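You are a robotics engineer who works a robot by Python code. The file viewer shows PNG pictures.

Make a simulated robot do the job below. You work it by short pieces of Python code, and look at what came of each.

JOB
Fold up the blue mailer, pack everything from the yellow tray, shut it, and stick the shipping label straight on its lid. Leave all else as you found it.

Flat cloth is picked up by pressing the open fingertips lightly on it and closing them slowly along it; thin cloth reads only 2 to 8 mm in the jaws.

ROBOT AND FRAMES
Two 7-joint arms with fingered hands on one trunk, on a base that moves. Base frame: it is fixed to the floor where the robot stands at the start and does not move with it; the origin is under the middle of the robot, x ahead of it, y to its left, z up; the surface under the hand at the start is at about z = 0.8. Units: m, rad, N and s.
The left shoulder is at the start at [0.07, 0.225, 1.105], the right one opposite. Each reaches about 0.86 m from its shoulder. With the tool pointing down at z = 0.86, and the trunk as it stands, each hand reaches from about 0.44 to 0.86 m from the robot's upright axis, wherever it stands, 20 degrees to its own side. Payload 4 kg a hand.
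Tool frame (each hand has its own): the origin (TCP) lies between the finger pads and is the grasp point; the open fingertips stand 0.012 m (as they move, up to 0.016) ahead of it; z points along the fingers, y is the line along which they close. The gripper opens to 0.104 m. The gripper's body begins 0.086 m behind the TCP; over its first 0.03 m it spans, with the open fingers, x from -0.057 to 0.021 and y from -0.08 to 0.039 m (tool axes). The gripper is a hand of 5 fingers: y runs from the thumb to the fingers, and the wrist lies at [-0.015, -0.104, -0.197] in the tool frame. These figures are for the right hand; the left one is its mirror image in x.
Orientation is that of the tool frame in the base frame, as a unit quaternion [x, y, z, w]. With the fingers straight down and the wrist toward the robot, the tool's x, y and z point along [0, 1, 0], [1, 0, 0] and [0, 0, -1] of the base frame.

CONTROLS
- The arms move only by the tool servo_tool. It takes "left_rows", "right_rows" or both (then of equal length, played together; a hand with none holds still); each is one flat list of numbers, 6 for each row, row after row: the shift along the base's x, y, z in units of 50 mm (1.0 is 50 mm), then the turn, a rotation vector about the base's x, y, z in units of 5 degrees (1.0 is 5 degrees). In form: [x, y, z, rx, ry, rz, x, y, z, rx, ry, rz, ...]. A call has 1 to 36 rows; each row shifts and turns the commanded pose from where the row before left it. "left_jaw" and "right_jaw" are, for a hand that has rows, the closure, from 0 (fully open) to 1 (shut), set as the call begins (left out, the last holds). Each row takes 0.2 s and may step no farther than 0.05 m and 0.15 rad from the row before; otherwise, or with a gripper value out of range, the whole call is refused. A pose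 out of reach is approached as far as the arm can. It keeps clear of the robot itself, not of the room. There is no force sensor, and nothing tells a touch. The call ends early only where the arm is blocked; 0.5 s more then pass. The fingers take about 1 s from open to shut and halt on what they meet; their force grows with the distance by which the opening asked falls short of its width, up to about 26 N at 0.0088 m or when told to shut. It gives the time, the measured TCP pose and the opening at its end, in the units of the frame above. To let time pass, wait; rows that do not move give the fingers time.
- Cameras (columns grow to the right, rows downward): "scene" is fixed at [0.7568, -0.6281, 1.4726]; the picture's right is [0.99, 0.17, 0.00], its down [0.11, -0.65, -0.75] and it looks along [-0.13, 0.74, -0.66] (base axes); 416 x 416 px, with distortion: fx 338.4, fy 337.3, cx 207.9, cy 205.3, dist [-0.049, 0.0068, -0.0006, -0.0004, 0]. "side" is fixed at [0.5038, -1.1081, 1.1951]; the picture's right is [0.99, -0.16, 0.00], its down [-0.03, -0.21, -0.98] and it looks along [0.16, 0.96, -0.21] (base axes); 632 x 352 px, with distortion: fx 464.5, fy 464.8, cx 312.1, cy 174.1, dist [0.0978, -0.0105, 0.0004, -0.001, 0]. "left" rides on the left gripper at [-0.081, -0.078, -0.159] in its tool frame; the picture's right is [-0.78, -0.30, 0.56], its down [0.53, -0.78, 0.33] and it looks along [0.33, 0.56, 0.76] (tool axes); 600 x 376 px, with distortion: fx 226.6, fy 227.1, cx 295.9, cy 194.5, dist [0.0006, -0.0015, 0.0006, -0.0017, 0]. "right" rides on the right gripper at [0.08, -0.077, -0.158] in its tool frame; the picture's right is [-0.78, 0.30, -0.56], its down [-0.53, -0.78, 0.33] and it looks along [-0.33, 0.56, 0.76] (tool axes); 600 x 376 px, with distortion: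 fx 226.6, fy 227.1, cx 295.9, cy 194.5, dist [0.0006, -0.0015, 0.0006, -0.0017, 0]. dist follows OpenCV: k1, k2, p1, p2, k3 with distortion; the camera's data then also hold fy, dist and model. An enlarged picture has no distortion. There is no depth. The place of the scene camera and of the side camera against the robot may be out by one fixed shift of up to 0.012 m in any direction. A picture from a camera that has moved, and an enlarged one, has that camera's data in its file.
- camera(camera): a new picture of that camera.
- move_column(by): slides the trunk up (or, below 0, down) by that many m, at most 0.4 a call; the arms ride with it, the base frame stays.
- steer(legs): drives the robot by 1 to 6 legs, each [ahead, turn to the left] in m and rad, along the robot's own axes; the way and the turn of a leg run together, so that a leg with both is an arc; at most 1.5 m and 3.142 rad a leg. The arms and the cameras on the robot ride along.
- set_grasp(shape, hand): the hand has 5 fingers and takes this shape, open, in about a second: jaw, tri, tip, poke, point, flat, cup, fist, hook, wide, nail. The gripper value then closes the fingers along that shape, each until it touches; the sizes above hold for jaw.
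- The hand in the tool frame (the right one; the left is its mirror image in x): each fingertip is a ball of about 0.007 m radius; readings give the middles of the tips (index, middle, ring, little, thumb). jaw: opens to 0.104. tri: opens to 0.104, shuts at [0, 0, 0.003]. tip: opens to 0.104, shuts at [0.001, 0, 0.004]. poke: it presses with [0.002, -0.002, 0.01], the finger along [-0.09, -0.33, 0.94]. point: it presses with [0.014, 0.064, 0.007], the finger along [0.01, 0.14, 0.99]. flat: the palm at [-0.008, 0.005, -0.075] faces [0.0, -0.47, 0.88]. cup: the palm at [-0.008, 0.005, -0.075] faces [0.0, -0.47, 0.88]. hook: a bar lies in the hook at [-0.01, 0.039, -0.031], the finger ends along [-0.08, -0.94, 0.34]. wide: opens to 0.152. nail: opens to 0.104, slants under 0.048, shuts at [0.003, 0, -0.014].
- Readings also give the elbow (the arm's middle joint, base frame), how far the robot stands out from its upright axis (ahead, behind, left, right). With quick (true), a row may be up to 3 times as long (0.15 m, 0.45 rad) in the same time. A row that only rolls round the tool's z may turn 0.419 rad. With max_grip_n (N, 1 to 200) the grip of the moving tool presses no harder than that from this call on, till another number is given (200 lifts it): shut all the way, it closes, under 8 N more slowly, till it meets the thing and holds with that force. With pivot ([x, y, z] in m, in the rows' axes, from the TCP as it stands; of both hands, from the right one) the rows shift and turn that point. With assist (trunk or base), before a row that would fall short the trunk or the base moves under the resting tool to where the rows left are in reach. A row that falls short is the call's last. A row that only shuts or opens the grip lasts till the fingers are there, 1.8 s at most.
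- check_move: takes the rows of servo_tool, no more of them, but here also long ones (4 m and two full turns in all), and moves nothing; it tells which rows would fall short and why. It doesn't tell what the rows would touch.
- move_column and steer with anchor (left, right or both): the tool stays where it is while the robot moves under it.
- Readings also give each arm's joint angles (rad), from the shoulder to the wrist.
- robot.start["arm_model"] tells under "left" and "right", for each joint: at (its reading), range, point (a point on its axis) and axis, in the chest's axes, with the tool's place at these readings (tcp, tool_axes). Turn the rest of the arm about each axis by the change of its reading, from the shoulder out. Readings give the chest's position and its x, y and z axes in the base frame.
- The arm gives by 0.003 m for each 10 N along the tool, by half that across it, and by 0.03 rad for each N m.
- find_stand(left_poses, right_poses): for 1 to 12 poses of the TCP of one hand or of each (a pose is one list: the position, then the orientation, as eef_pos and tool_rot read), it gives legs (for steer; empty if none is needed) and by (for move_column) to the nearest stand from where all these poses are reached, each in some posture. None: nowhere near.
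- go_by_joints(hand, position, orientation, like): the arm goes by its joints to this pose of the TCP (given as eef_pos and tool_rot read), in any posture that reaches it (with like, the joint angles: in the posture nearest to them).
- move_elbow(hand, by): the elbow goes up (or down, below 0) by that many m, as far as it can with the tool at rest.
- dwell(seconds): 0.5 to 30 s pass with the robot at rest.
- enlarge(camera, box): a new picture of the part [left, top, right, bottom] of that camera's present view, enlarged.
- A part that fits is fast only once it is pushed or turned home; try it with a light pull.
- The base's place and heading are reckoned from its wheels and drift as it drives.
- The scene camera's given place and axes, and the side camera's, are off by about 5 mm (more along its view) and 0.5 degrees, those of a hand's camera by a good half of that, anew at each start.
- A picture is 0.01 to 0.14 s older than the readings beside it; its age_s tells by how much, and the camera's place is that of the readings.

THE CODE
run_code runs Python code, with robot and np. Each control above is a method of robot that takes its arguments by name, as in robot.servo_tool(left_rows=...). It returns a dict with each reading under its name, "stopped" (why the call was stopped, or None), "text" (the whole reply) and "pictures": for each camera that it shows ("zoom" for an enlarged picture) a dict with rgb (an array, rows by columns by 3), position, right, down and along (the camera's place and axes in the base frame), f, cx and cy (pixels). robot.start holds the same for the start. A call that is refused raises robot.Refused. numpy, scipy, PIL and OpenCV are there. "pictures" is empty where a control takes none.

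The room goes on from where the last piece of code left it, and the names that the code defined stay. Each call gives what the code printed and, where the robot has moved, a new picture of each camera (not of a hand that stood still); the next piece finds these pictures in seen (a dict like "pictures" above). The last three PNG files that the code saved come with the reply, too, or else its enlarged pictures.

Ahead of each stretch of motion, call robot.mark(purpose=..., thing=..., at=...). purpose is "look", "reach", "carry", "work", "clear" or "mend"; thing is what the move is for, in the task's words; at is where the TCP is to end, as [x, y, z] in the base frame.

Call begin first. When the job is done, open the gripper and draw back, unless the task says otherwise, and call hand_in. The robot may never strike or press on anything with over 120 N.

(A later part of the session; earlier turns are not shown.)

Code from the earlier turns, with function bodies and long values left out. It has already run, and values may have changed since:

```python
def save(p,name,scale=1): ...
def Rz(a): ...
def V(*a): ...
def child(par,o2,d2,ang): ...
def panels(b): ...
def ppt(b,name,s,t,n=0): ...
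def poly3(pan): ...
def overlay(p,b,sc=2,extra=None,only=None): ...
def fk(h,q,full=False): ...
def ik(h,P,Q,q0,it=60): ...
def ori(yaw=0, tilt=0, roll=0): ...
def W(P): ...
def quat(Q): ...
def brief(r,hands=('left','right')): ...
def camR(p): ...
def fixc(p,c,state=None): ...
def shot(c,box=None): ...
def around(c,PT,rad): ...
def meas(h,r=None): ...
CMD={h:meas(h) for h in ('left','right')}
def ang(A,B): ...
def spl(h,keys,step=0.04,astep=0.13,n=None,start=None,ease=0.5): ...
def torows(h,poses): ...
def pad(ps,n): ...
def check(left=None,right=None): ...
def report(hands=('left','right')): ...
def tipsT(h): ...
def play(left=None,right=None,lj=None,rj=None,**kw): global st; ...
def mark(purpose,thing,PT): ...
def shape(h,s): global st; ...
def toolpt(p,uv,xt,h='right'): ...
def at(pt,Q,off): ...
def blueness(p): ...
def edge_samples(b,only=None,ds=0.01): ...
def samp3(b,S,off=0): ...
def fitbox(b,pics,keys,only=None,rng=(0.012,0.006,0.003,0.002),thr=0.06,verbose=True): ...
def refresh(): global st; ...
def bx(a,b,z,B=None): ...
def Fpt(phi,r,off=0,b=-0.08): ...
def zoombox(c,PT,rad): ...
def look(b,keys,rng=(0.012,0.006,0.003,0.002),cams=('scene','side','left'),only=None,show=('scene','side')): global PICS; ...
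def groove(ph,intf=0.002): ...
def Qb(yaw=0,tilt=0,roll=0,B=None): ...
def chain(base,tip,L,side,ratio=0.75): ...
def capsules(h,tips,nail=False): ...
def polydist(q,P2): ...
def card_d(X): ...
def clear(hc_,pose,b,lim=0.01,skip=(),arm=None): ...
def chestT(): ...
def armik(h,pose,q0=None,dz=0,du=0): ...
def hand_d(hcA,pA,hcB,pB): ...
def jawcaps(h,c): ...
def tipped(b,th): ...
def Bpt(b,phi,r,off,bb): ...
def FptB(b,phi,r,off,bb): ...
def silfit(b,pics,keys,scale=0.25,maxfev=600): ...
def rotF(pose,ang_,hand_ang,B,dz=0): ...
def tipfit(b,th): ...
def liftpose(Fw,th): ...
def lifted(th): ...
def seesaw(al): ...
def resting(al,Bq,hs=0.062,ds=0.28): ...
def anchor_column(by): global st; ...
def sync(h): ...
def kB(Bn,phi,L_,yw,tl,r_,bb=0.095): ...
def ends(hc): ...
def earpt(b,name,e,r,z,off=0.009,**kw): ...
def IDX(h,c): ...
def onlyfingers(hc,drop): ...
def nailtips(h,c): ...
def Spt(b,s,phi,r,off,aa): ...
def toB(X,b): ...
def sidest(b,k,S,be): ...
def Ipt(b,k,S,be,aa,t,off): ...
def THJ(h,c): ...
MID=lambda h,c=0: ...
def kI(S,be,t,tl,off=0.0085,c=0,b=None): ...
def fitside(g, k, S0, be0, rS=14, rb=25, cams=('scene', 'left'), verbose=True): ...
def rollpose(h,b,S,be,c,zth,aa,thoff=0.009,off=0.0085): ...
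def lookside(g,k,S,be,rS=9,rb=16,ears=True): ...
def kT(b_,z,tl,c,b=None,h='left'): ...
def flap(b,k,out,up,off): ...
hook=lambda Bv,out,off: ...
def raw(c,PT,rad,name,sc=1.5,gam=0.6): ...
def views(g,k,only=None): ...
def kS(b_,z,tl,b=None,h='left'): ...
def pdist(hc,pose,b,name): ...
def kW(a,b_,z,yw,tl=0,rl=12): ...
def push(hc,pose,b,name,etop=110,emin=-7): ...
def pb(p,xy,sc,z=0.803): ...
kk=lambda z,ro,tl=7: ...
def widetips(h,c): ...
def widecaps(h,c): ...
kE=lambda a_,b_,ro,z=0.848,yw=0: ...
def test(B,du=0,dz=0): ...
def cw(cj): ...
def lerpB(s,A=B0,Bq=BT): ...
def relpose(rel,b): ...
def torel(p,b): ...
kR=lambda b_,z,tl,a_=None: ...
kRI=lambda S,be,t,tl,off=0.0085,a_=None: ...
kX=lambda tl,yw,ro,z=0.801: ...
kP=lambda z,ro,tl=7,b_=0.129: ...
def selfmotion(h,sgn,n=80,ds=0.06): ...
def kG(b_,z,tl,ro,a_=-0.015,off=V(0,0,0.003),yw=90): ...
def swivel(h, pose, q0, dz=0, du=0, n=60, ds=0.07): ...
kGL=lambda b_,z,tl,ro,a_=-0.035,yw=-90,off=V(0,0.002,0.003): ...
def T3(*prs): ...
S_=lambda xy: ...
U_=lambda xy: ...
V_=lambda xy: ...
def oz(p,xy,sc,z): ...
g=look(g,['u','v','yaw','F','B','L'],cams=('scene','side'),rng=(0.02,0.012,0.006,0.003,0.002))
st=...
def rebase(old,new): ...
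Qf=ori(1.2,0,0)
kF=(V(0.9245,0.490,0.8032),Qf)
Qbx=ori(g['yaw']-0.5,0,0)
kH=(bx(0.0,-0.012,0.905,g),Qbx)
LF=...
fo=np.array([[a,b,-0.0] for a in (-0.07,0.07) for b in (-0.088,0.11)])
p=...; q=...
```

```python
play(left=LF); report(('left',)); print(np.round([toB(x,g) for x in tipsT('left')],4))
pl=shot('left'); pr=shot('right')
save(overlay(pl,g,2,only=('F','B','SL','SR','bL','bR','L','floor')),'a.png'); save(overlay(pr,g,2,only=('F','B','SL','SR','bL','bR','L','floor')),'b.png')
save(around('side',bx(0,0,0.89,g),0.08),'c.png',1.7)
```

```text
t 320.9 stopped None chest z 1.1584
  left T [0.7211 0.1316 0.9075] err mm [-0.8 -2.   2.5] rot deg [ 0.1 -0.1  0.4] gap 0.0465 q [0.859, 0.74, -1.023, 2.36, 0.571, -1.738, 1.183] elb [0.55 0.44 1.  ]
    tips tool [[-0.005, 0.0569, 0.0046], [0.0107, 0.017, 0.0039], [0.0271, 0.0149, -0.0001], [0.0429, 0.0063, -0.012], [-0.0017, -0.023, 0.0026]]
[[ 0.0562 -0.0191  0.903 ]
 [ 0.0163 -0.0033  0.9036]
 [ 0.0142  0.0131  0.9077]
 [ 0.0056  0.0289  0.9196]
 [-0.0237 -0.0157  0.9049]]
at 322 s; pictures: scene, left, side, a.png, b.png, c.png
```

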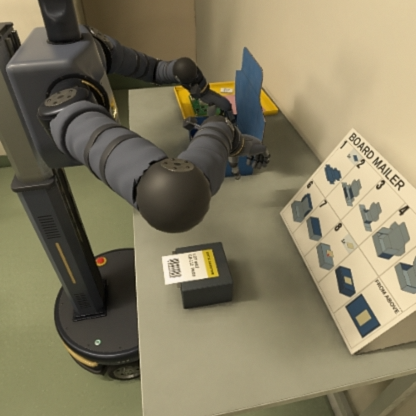

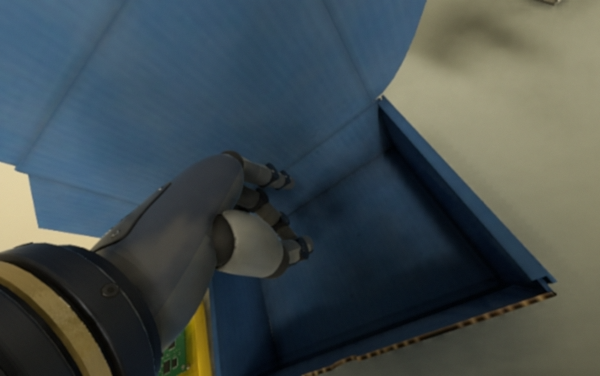

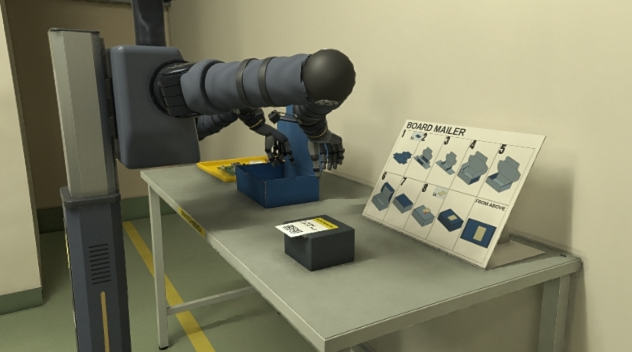

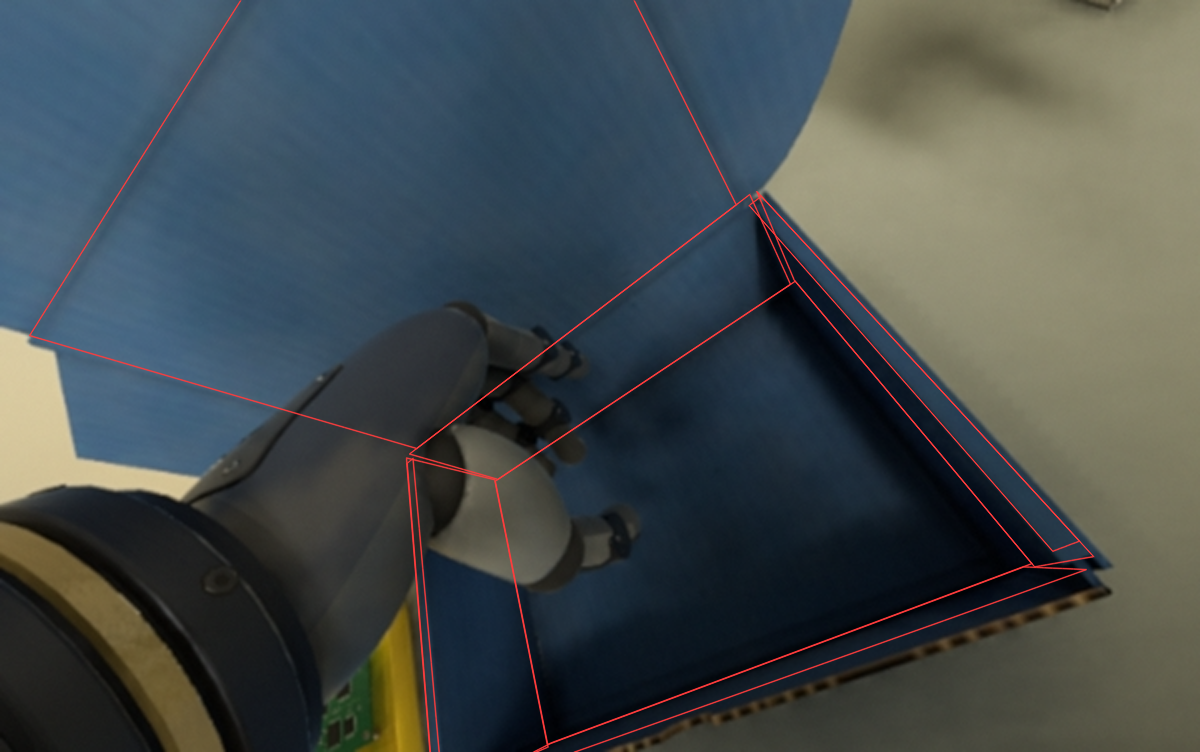

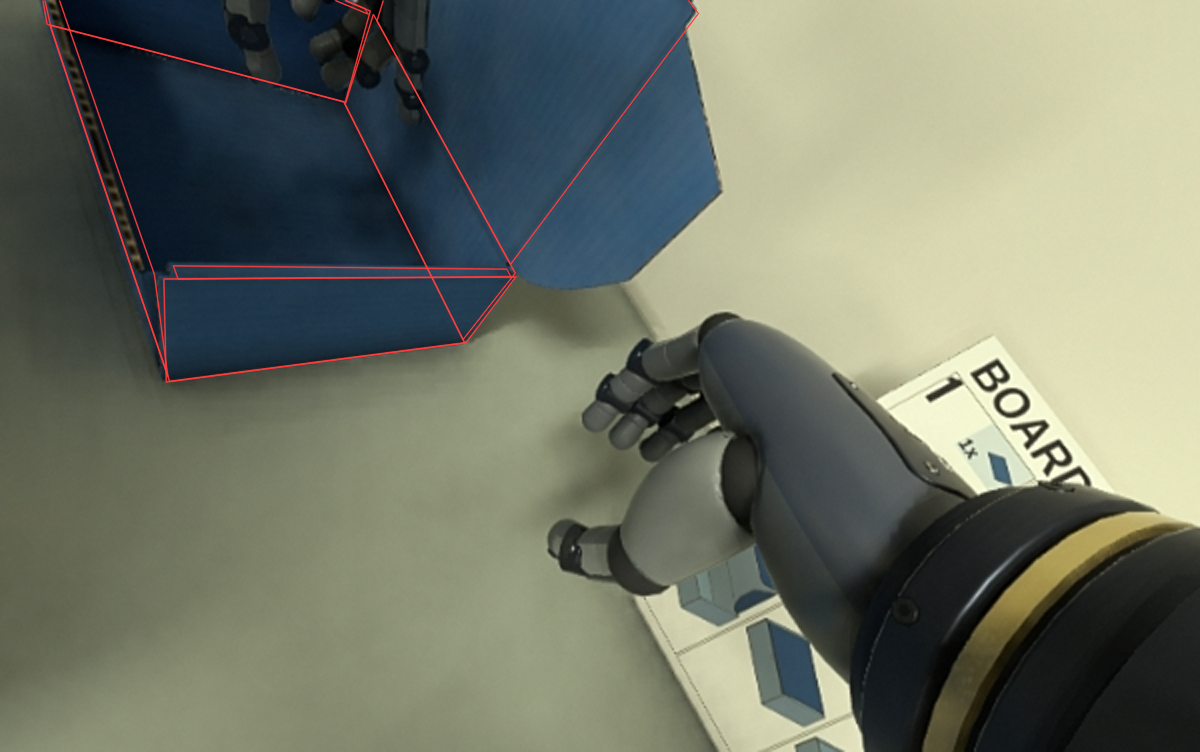

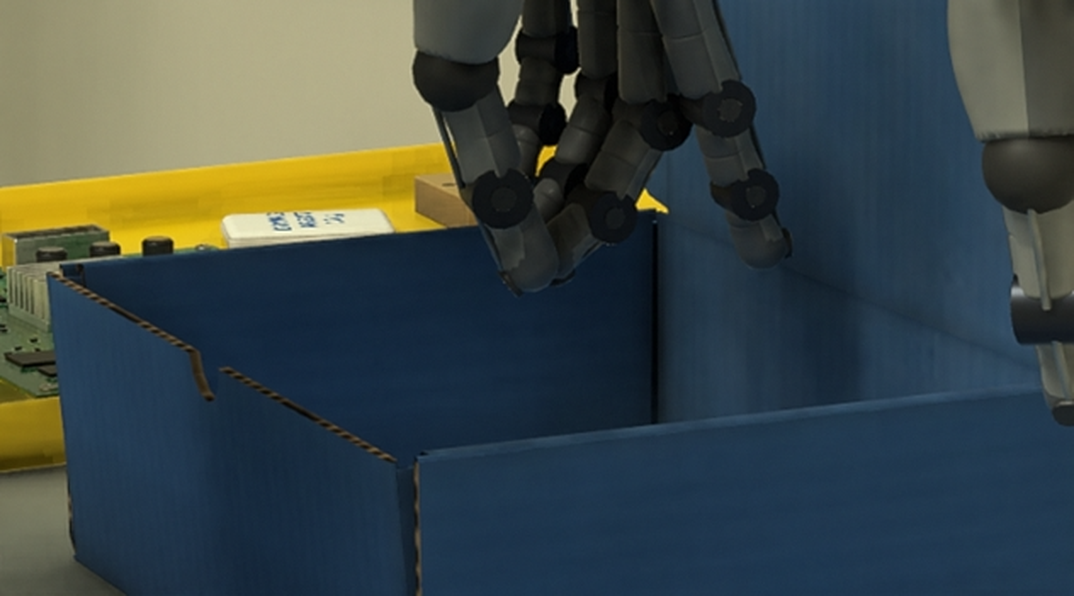

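```python
ps2=around('scene',V(0.85,0.52,0.81),0.24); save(ps2,'a.png',2.6)
save(around('side',V(0.85,0.52,0.82),0.15),'b.png',1.8)
save(shot('left',[120,260,280,376]),'c.png',1.5)
```

```text
at 325 s; pictures: a.png, b.png, c.png
```

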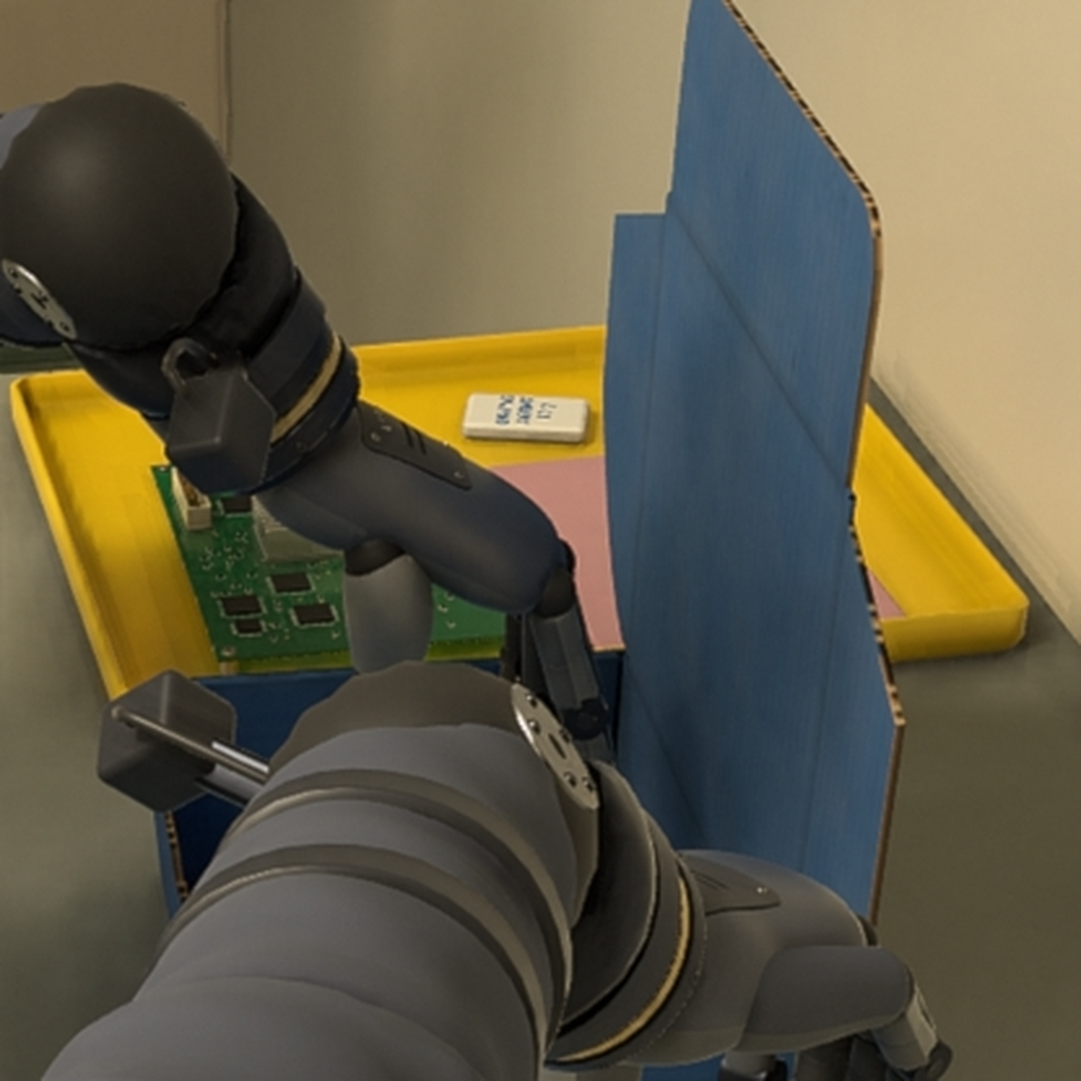

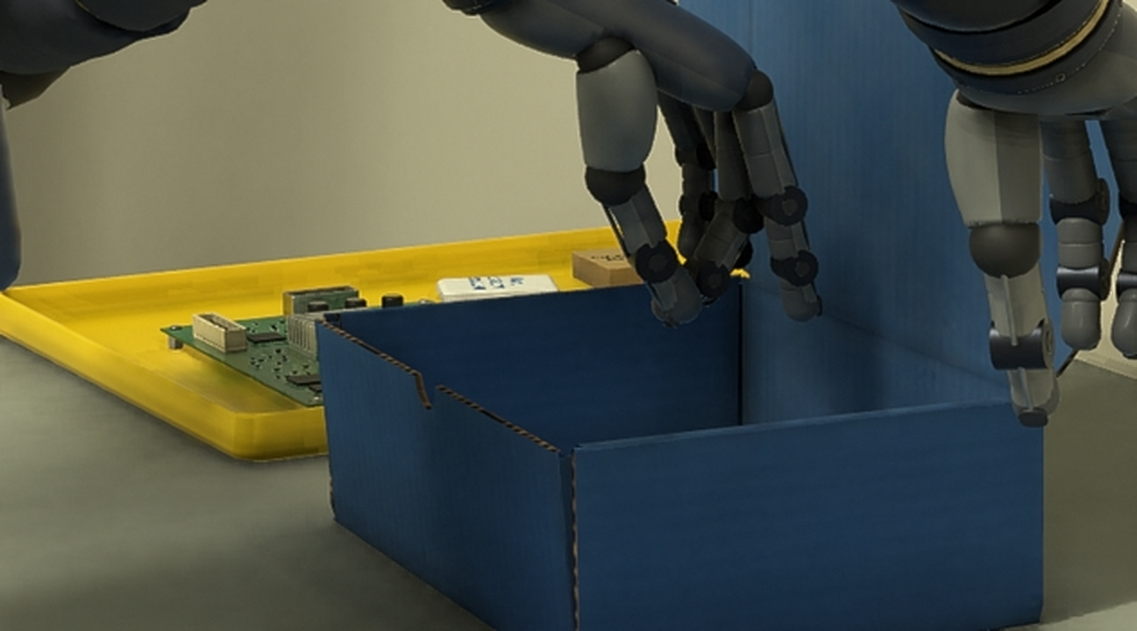

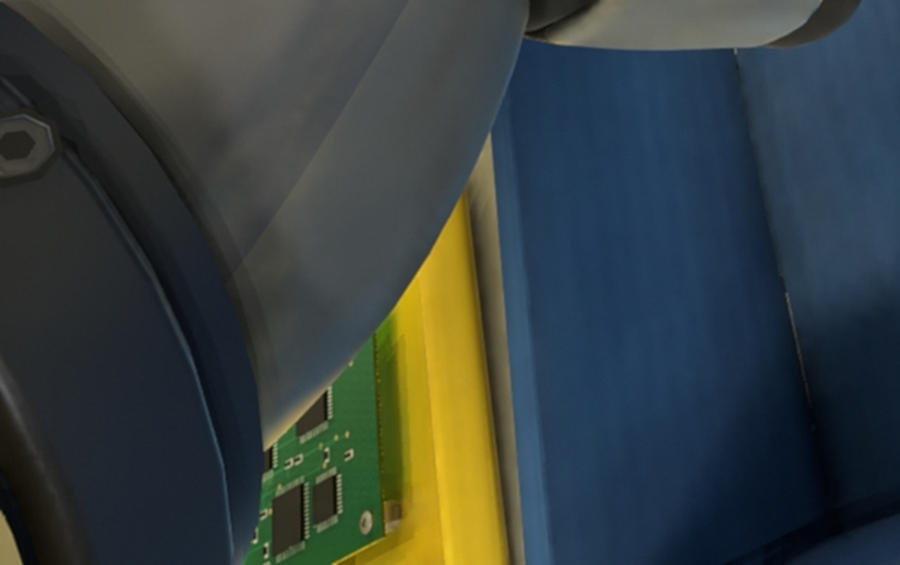

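```python
for nm,xy in (('foam l edge',(500,466)),('foam l edge2',(603,457)),('foam far edge',(872,574)),('foam far edge2',(902,613))): print(nm,oz(ps2,xy,2.6,0.812))
pl=shot('left'); pr=shot('right'); psd=around('side',bx(0,0,0.86,g),0.13)
g2=fitbox(dict(g),[pl,pr,psd],['u','v','yaw','F','B','L'],rng=(0.008,0.005,0.003,0.002))
save(overlay(pl,g2,2),'a.png'); save(overlay(pr,g2,2),'b.png'); save(overlay(psd,g2,2),'c.png')
```

```text
foam l edge [0.8492 0.6052 0.812 ]
foam l edge2 [0.8994 0.606  0.812 ]
foam far edge [0.9867 0.4643 0.812 ]
foam far edge2 [0.988  0.4255 0.812 ]
{'u': 0.7213, 'v': 0.1425, 'yaw': -2.8, 'F': 86.4, 'B': 89.6, 'L': -1.4} n 477 med |r| mm 0.81
at 327 s; pictures: a.png, b.png, c.png
```

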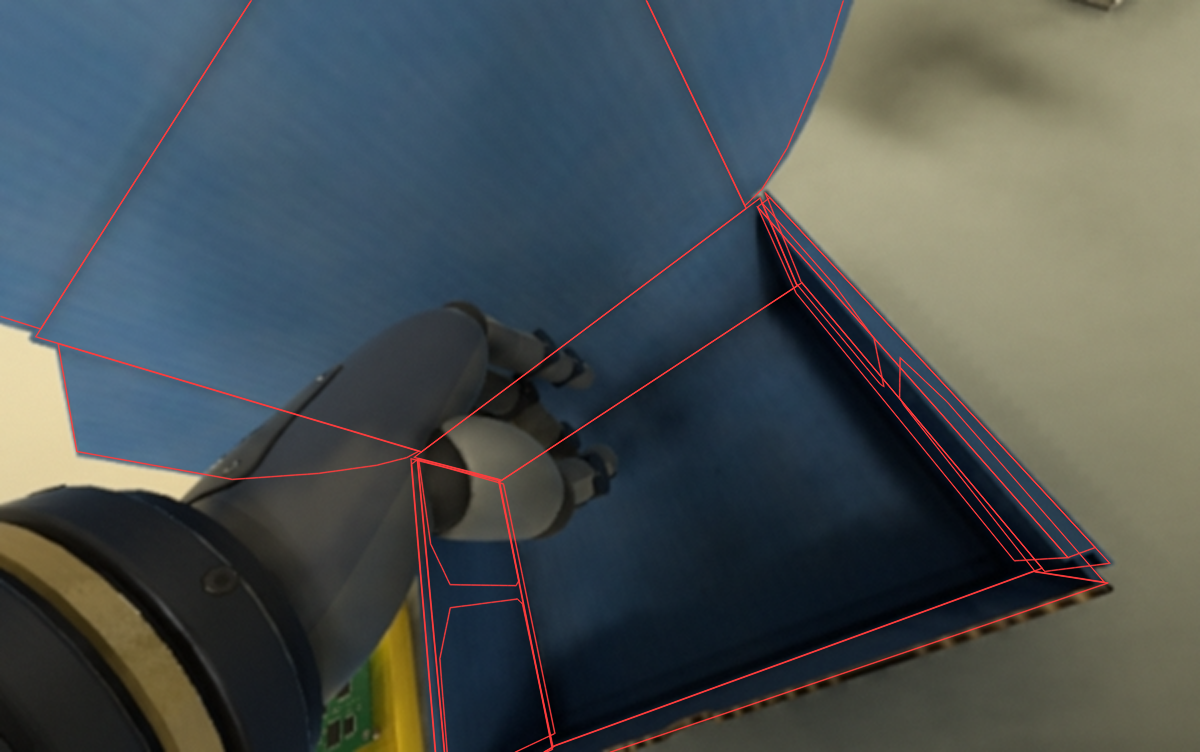

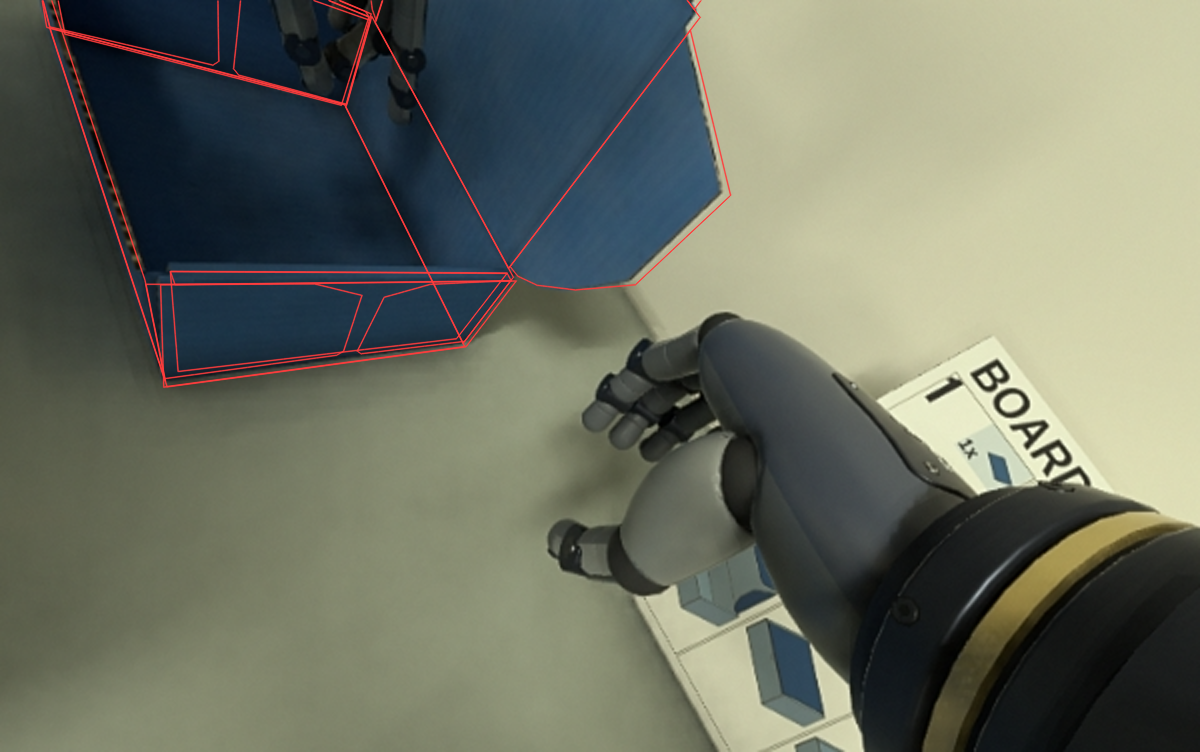

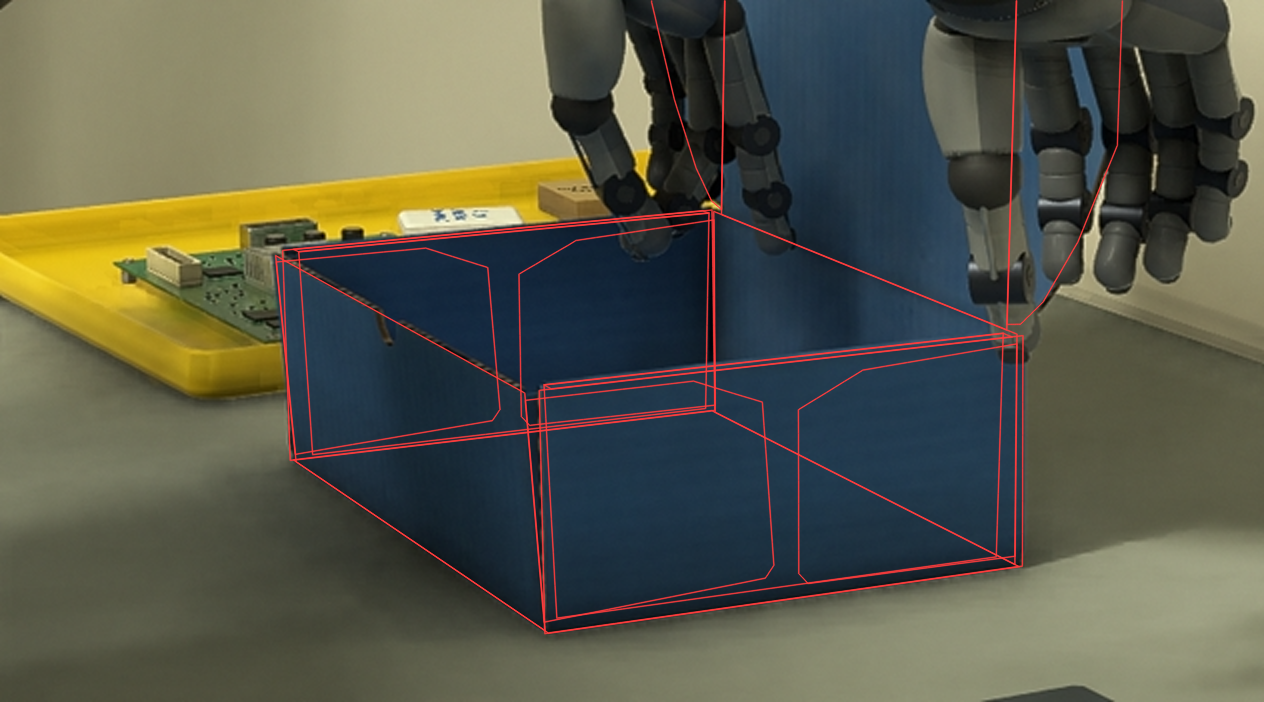

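```python
g=dict(g2); g.update(v=0.1432)
kA=(V(0.917,0.503,0.84),ori(0.3,0,0))
LF=spl('left',[(V(0.703,0.20,0.915),ori(-2)),(V(0.698,0.33,0.915),ori(-1)),(V(0.725,0.455,0.905),ori(0)),(V(0.83,0.497,0.885),ori(0.3)),(V(0.905,0.503,0.862),ori(0.3)),kA],step=0.045)
q=None
for p in LF:
    q,e,arm=armik('left',p,q); c_=clear(widecaps('left',0.04),p,g,0.012,arm=arm)
    if c_: print(np.round(p[0],3),c_)
if check(left=LF):
    mark('mend','pink foam sheet that slipped back into the tray',kA[0])
    play(left=LF,lj=0.035,max_grip_n=16); report(('left',)); print(np.round(tipsT('left'),4))
    pl3=shot('left',[190,100,480,376]); save(pl3,'a.png',1.8)
    ps3=around('scene',V(0.85,0.52,0.82),0.08); save(ps3,'b.png',2)
```

```text
[0.711 0.163 0.911] ['L/mid1 11']
[0.917 0.503 0.84 ] ['tray/mid2 3', 'tray/th2 6']
check(14 rows): every row is in reach
t 332.6 stopped None chest z 1.1582
  left T [0.9163 0.5039 0.8382] err mm [-0.7  0.9 -1.8] rot deg [-0.1  0.3  0.6] gap 0.148 q [0.853, 0.993, -0.761, 1.145, 1.159, -0.934, 0.009] elb [0.5  0.49 1.04]
    tips tool [[-0.0062, 0.0795, -0.0124], [0.0102, 0.0802, -0.0117], [0.0268, 0.0811, -0.0139], [0.0448, 0.0748, -0.0327], [-0.0002, -0.0809, -0.0128]]
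[[0.996  0.4989 0.8501]
 [0.9964 0.5153 0.8494]
 [0.9971 0.5319 0.8516]
 [0.9907 0.5499 0.8704]
 [0.8355 0.5025 0.8515]]
at 333 s; pictures: scene, left, side, a.png, b.png
```

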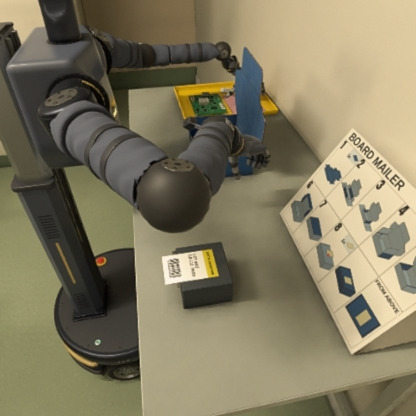

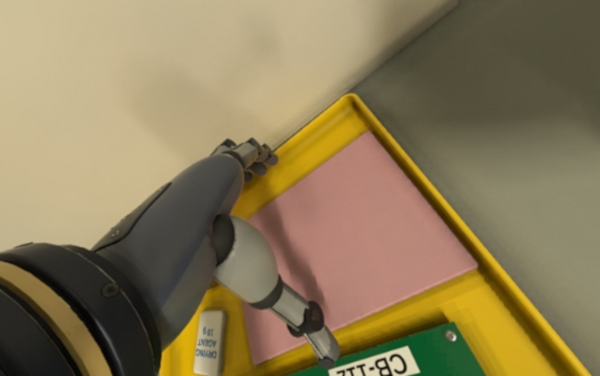

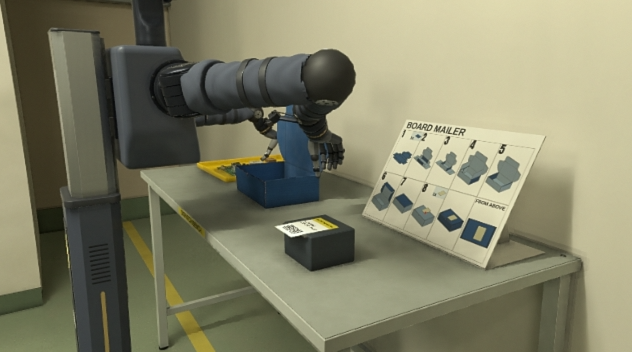

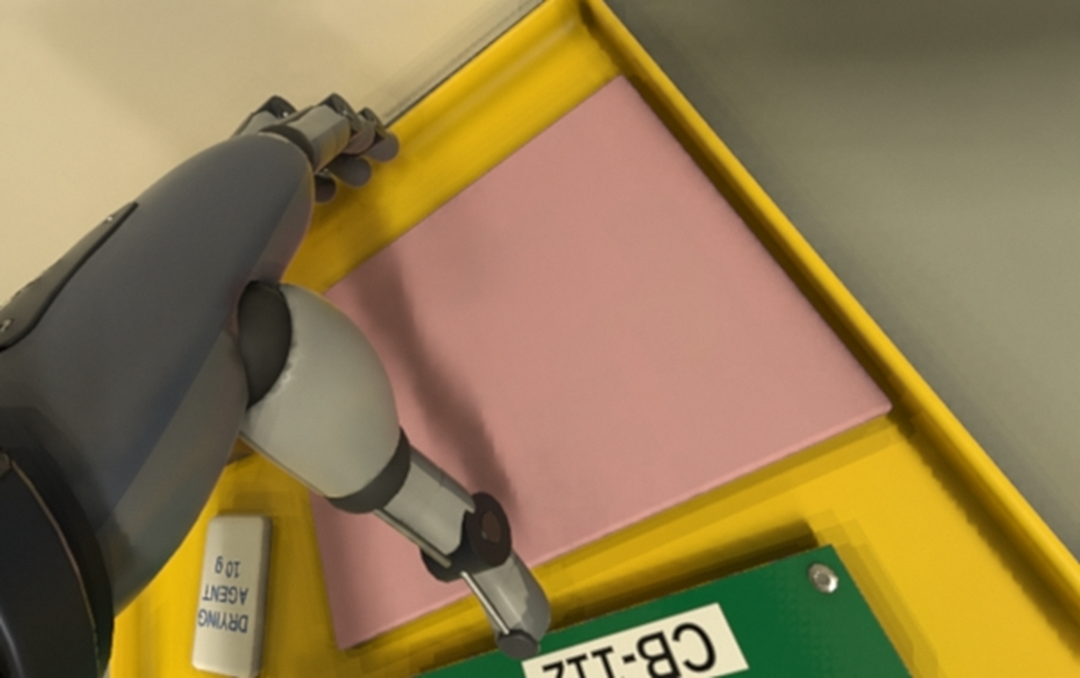

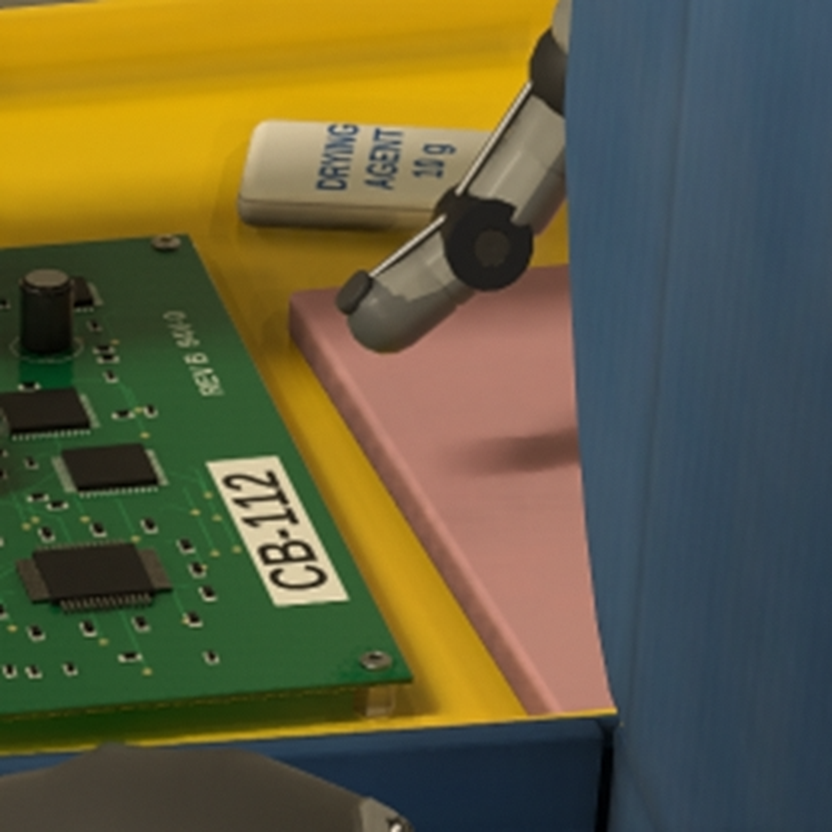

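```python
print('pcb fr',oz(pl3,(832,545),1.8,0.8135))
for z in (0.812,0.8135):
    for nm,xy in (('nr',(890,405)),('fr',(622,76)),('far edge',(328,290)),('nl',(339,648))): print(z,nm,oz(pl3,xy,1.8,z))
print('tri nl',T3((pl3,(339,648),1.8),(ps3,(291,293),2)),'pcb',T3((pl3,(832,545),1.8),(ps3,(412,682),2)))
pz=around('scene',V(0.842,0.6,0.808),0.02); save(pz,'a.png',1.5)
pz2=shot('left',[395,250,500,350]); save(pz2,'b.png',1.5)
```

```text
pcb fr [0.8258 0.433  0.8135]
0.812 nr [0.8495 0.4029 0.812 ]
0.812 fr [0.988  0.4082 0.812 ]
0.812 far edge [0.9826 0.5731 0.812 ]
0.812 nl [0.8416 0.6022 0.812 ]
0.8135 nr [0.8494 0.403  0.8135]
0.8135 fr [0.9868 0.4083 0.8135]
0.8135 far edge [0.9814 0.5719 0.8135]
0.8135 nl [0.8416 0.6008 0.8135]
tri nl (array([0.8415, 0.6012, 0.8131]), array([0.1, 0.1])) pcb (array([0.8259, 0.433 , 0.8129]), array([0.2, 0.2]))
at 333 s; pictures: a.png, b.png
```

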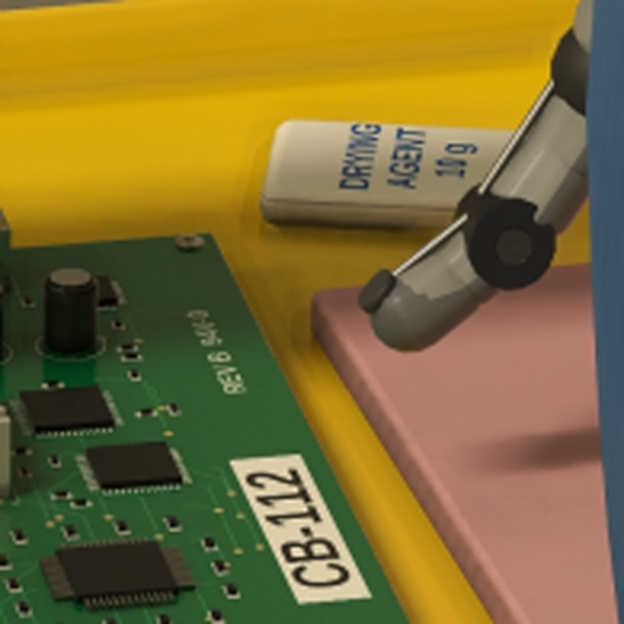

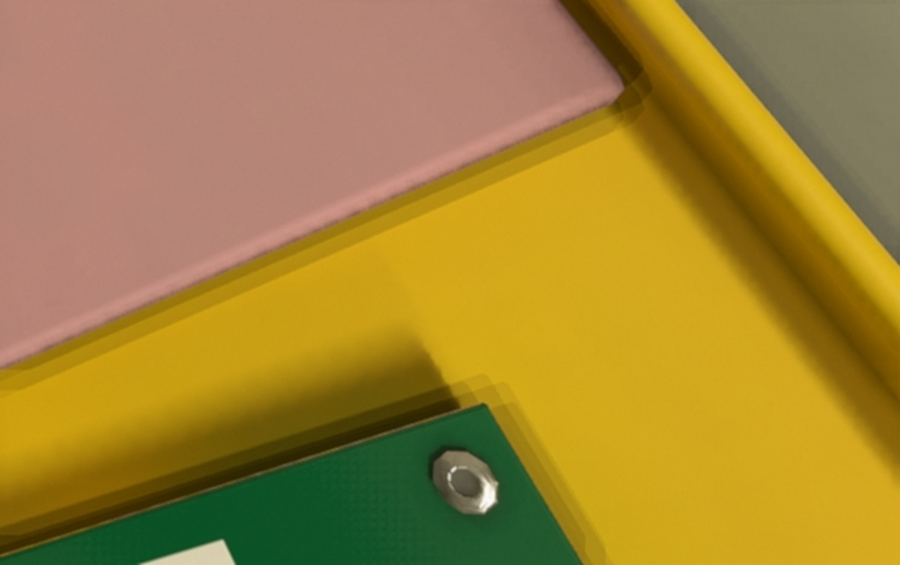

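```python
Qf=ori(1.7,-0.5,0)
kF=(V(0.9168,0.5015,0.8026),Qf)
LF=[(V(0.9168,0.502,0.822),Qf),(V(0.9168,0.5015,0.809),Qf),(V(0.9168,0.5015,0.8045),Qf)]
mark('reach','pink foam sheet in the tray',kF[0])
play(left=LF); report(('left',)); print(np.round(tipsT('left'),4))
save(around('scene',V(0.85,0.5,0.82),0.05),'c.png',1.6)
play(left=[kF],lj=0.125,max_grip_n=3); report(('left',)); print(np.round(tipsT('left'),4))
f0=shot('left',[215,110,480,376]); save(f0,'a.png',1.8)
save(around('scene',V(0.85,0.5,0.82),0.05),'b.png',1.6)
```

```text
t 333.4 stopped None chest z 1.1582
  left T [0.9166 0.501  0.8044] err mm [-0.2 -0.5 -0.1] rot deg [ 0.1 -0.3  0.6] gap 0.148 q [0.806, 0.958, -0.768, 1.103, 1.126, -0.862, 0.031] elb [0.5  0.49 1.03]
    tips tool [[-0.0062, 0.0795, -0.0124], [0.0102, 0.0802, -0.0117], [0.0268, 0.0811, -0.0139], [0.0448, 0.0748, -0.0327], [-0.0002, -0.0809, -0.0128]]
[[0.9964 0.4979 0.8165]
 [0.9964 0.5143 0.8158]
 [0.9967 0.5309 0.818 ]
 [0.9897 0.5486 0.8369]
 [0.8358 0.4976 0.8175]]
t 334.2 stopped None chest z 1.1582
  left T [0.9159 0.5013 0.8028] err mm [-0.9 -0.2  0.2] rot deg [ 0.1 -0.3  0.7] gap 0.1427 q [0.803, 0.96, -0.766, 1.107, 1.126, -0.86, 0.033] elb [0.5  0.49 1.03]
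    tips tool [[-0.006, 0.0742, -0.0078], [0.0105, 0.0764, -0.0084], [0.0264, 0.0736, -0.0095], [0.0427, 0.0662, -0.0274], [0.0005, -0.0802, -0.0125]]
[[0.9903 0.4984 0.8103]
 [0.9918 0.515  0.8109]
 [0.9883 0.5307 0.8121]
 [0.9803 0.5467 0.83  ]
 [0.8358 0.4984 0.8156]]
at 334 s; pictures: scene, left, side, c.png, a.png, b.png
```

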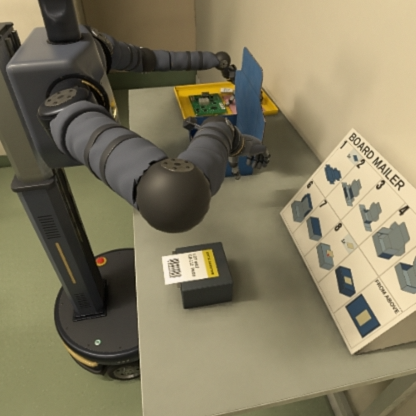

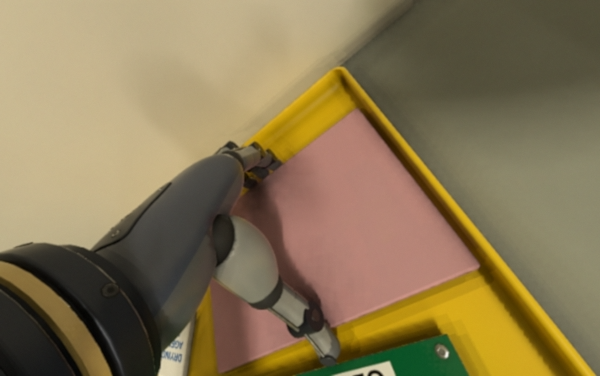

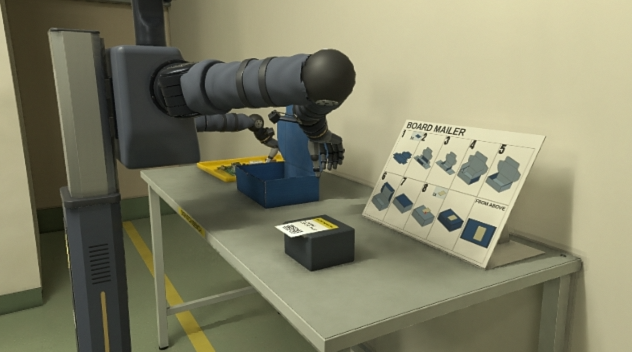

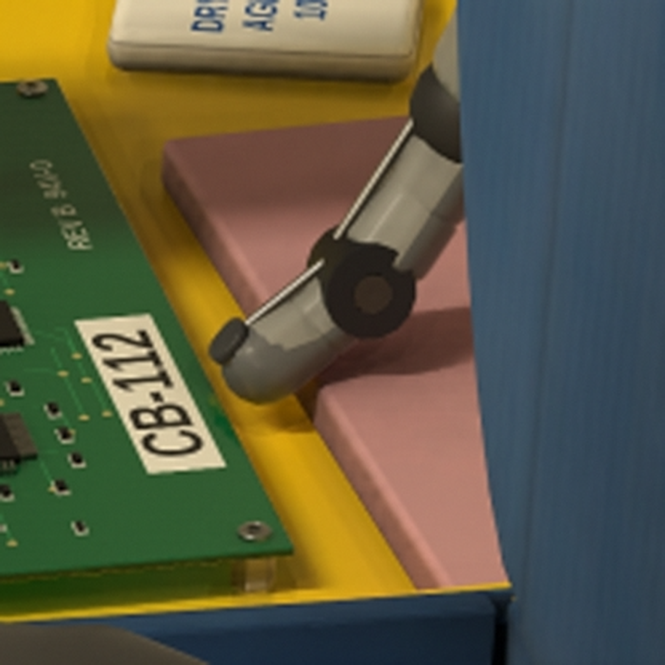

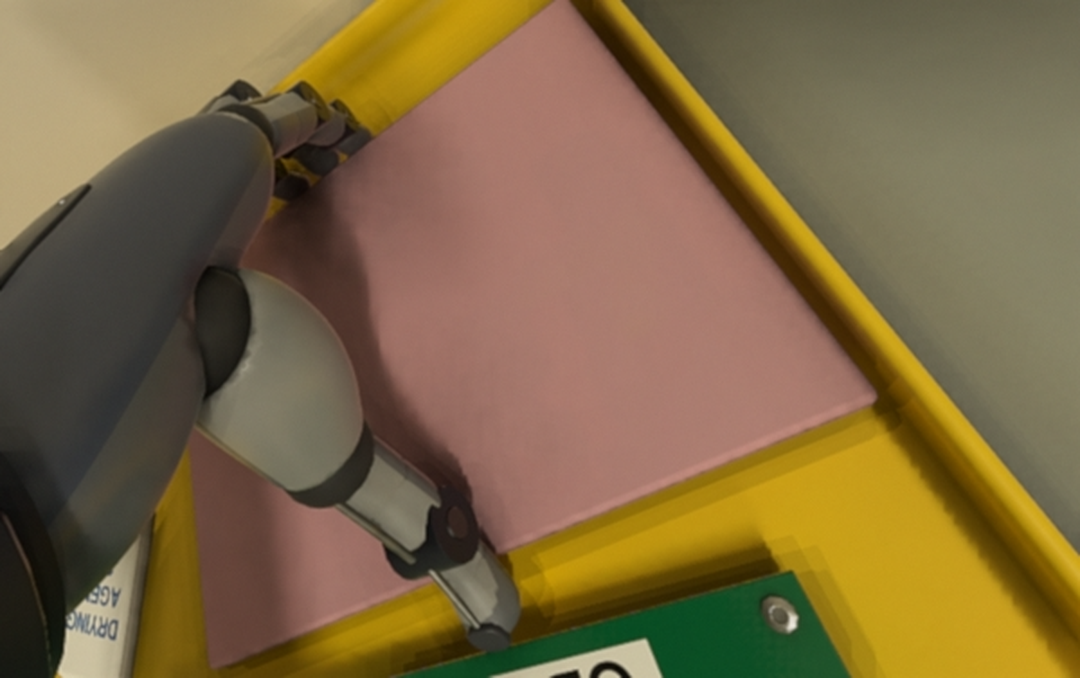

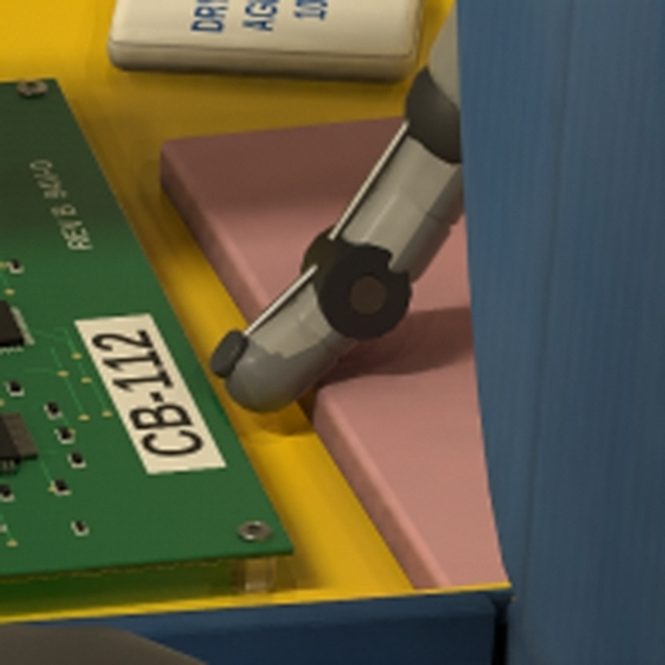

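```python
mark('carry','pink foam sheet into the mailer',bx(0,0,0.803,g))
LF=[(kF[0]+V(0.0004*i,0.0003*i,z),Qf) for i,z in enumerate((0.001,0.0025,0.005,0.009,0.015))]
play(left=LF); report(('left',))
f1=shot('left',[215,110,480,376]); s1=around('scene',V(0.85,0.5,0.825),0.05)
r=robot.dwell(seconds=2.0); st={**st,**r}; report(('left',))
f2=shot('left',[215,110,480,376]); s2=around('scene',V(0.85,0.5,0.825),0.05)
save(np.hstack([s1['rgb'],s2['rgb']]),'b.png',1.6); save(f2,'a.png',1.8)
def pinkmask(p):
    im=p['rgb'].astype(float); return ((im[...,2]>0.55*im[...,0])&(im[...,0]>1.22*im[...,1])&(im[...,0]>60))
vis=np.dstack([pinkmask(f) for f in (f0,f1,f2)]).astype(np.uint8)*255; save(vis,'c.png',1.8)
```

```text
t 335.7 stopped None chest z 1.1584
  left T [0.9171 0.5022 0.8175] err mm [-1.3 -0.5 -0.1] rot deg [ 0.  -0.1  0.7] gap 0.133 q [0.843, 0.977, -0.799, 1.119, 1.143, -0.885, 0.045] elb [0.51 0.49 1.04]
    tips tool [[-0.0062, 0.0728, -0.0061], [0.0112, 0.0742, -0.0063], [0.0264, 0.0736, -0.0095], [0.0437, 0.0705, -0.0307], [-0.0015, -0.0713, -0.0055]]
t 337.7 stopped None chest z 1.1584
  left T [0.9173 0.5021 0.8173] err mm [-1.1 -0.6 -0.3] rot deg [ 0.  -0.1  0.7] gap 0.1338 q [0.843, 0.977, -0.798, 1.119, 1.143, -0.883, 0.044] elb [0.51 0.49 1.04]
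    tips tool [[-0.0053, 0.0729, -0.0071], [0.0112, 0.0742, -0.0063], [0.0264, 0.0736, -0.0095], [0.0437, 0.0705, -0.0307], [-0.0001, -0.0741, -0.0068]]
at 338 s; pictures: scene, left, side, b.png, a.png, c.png
```

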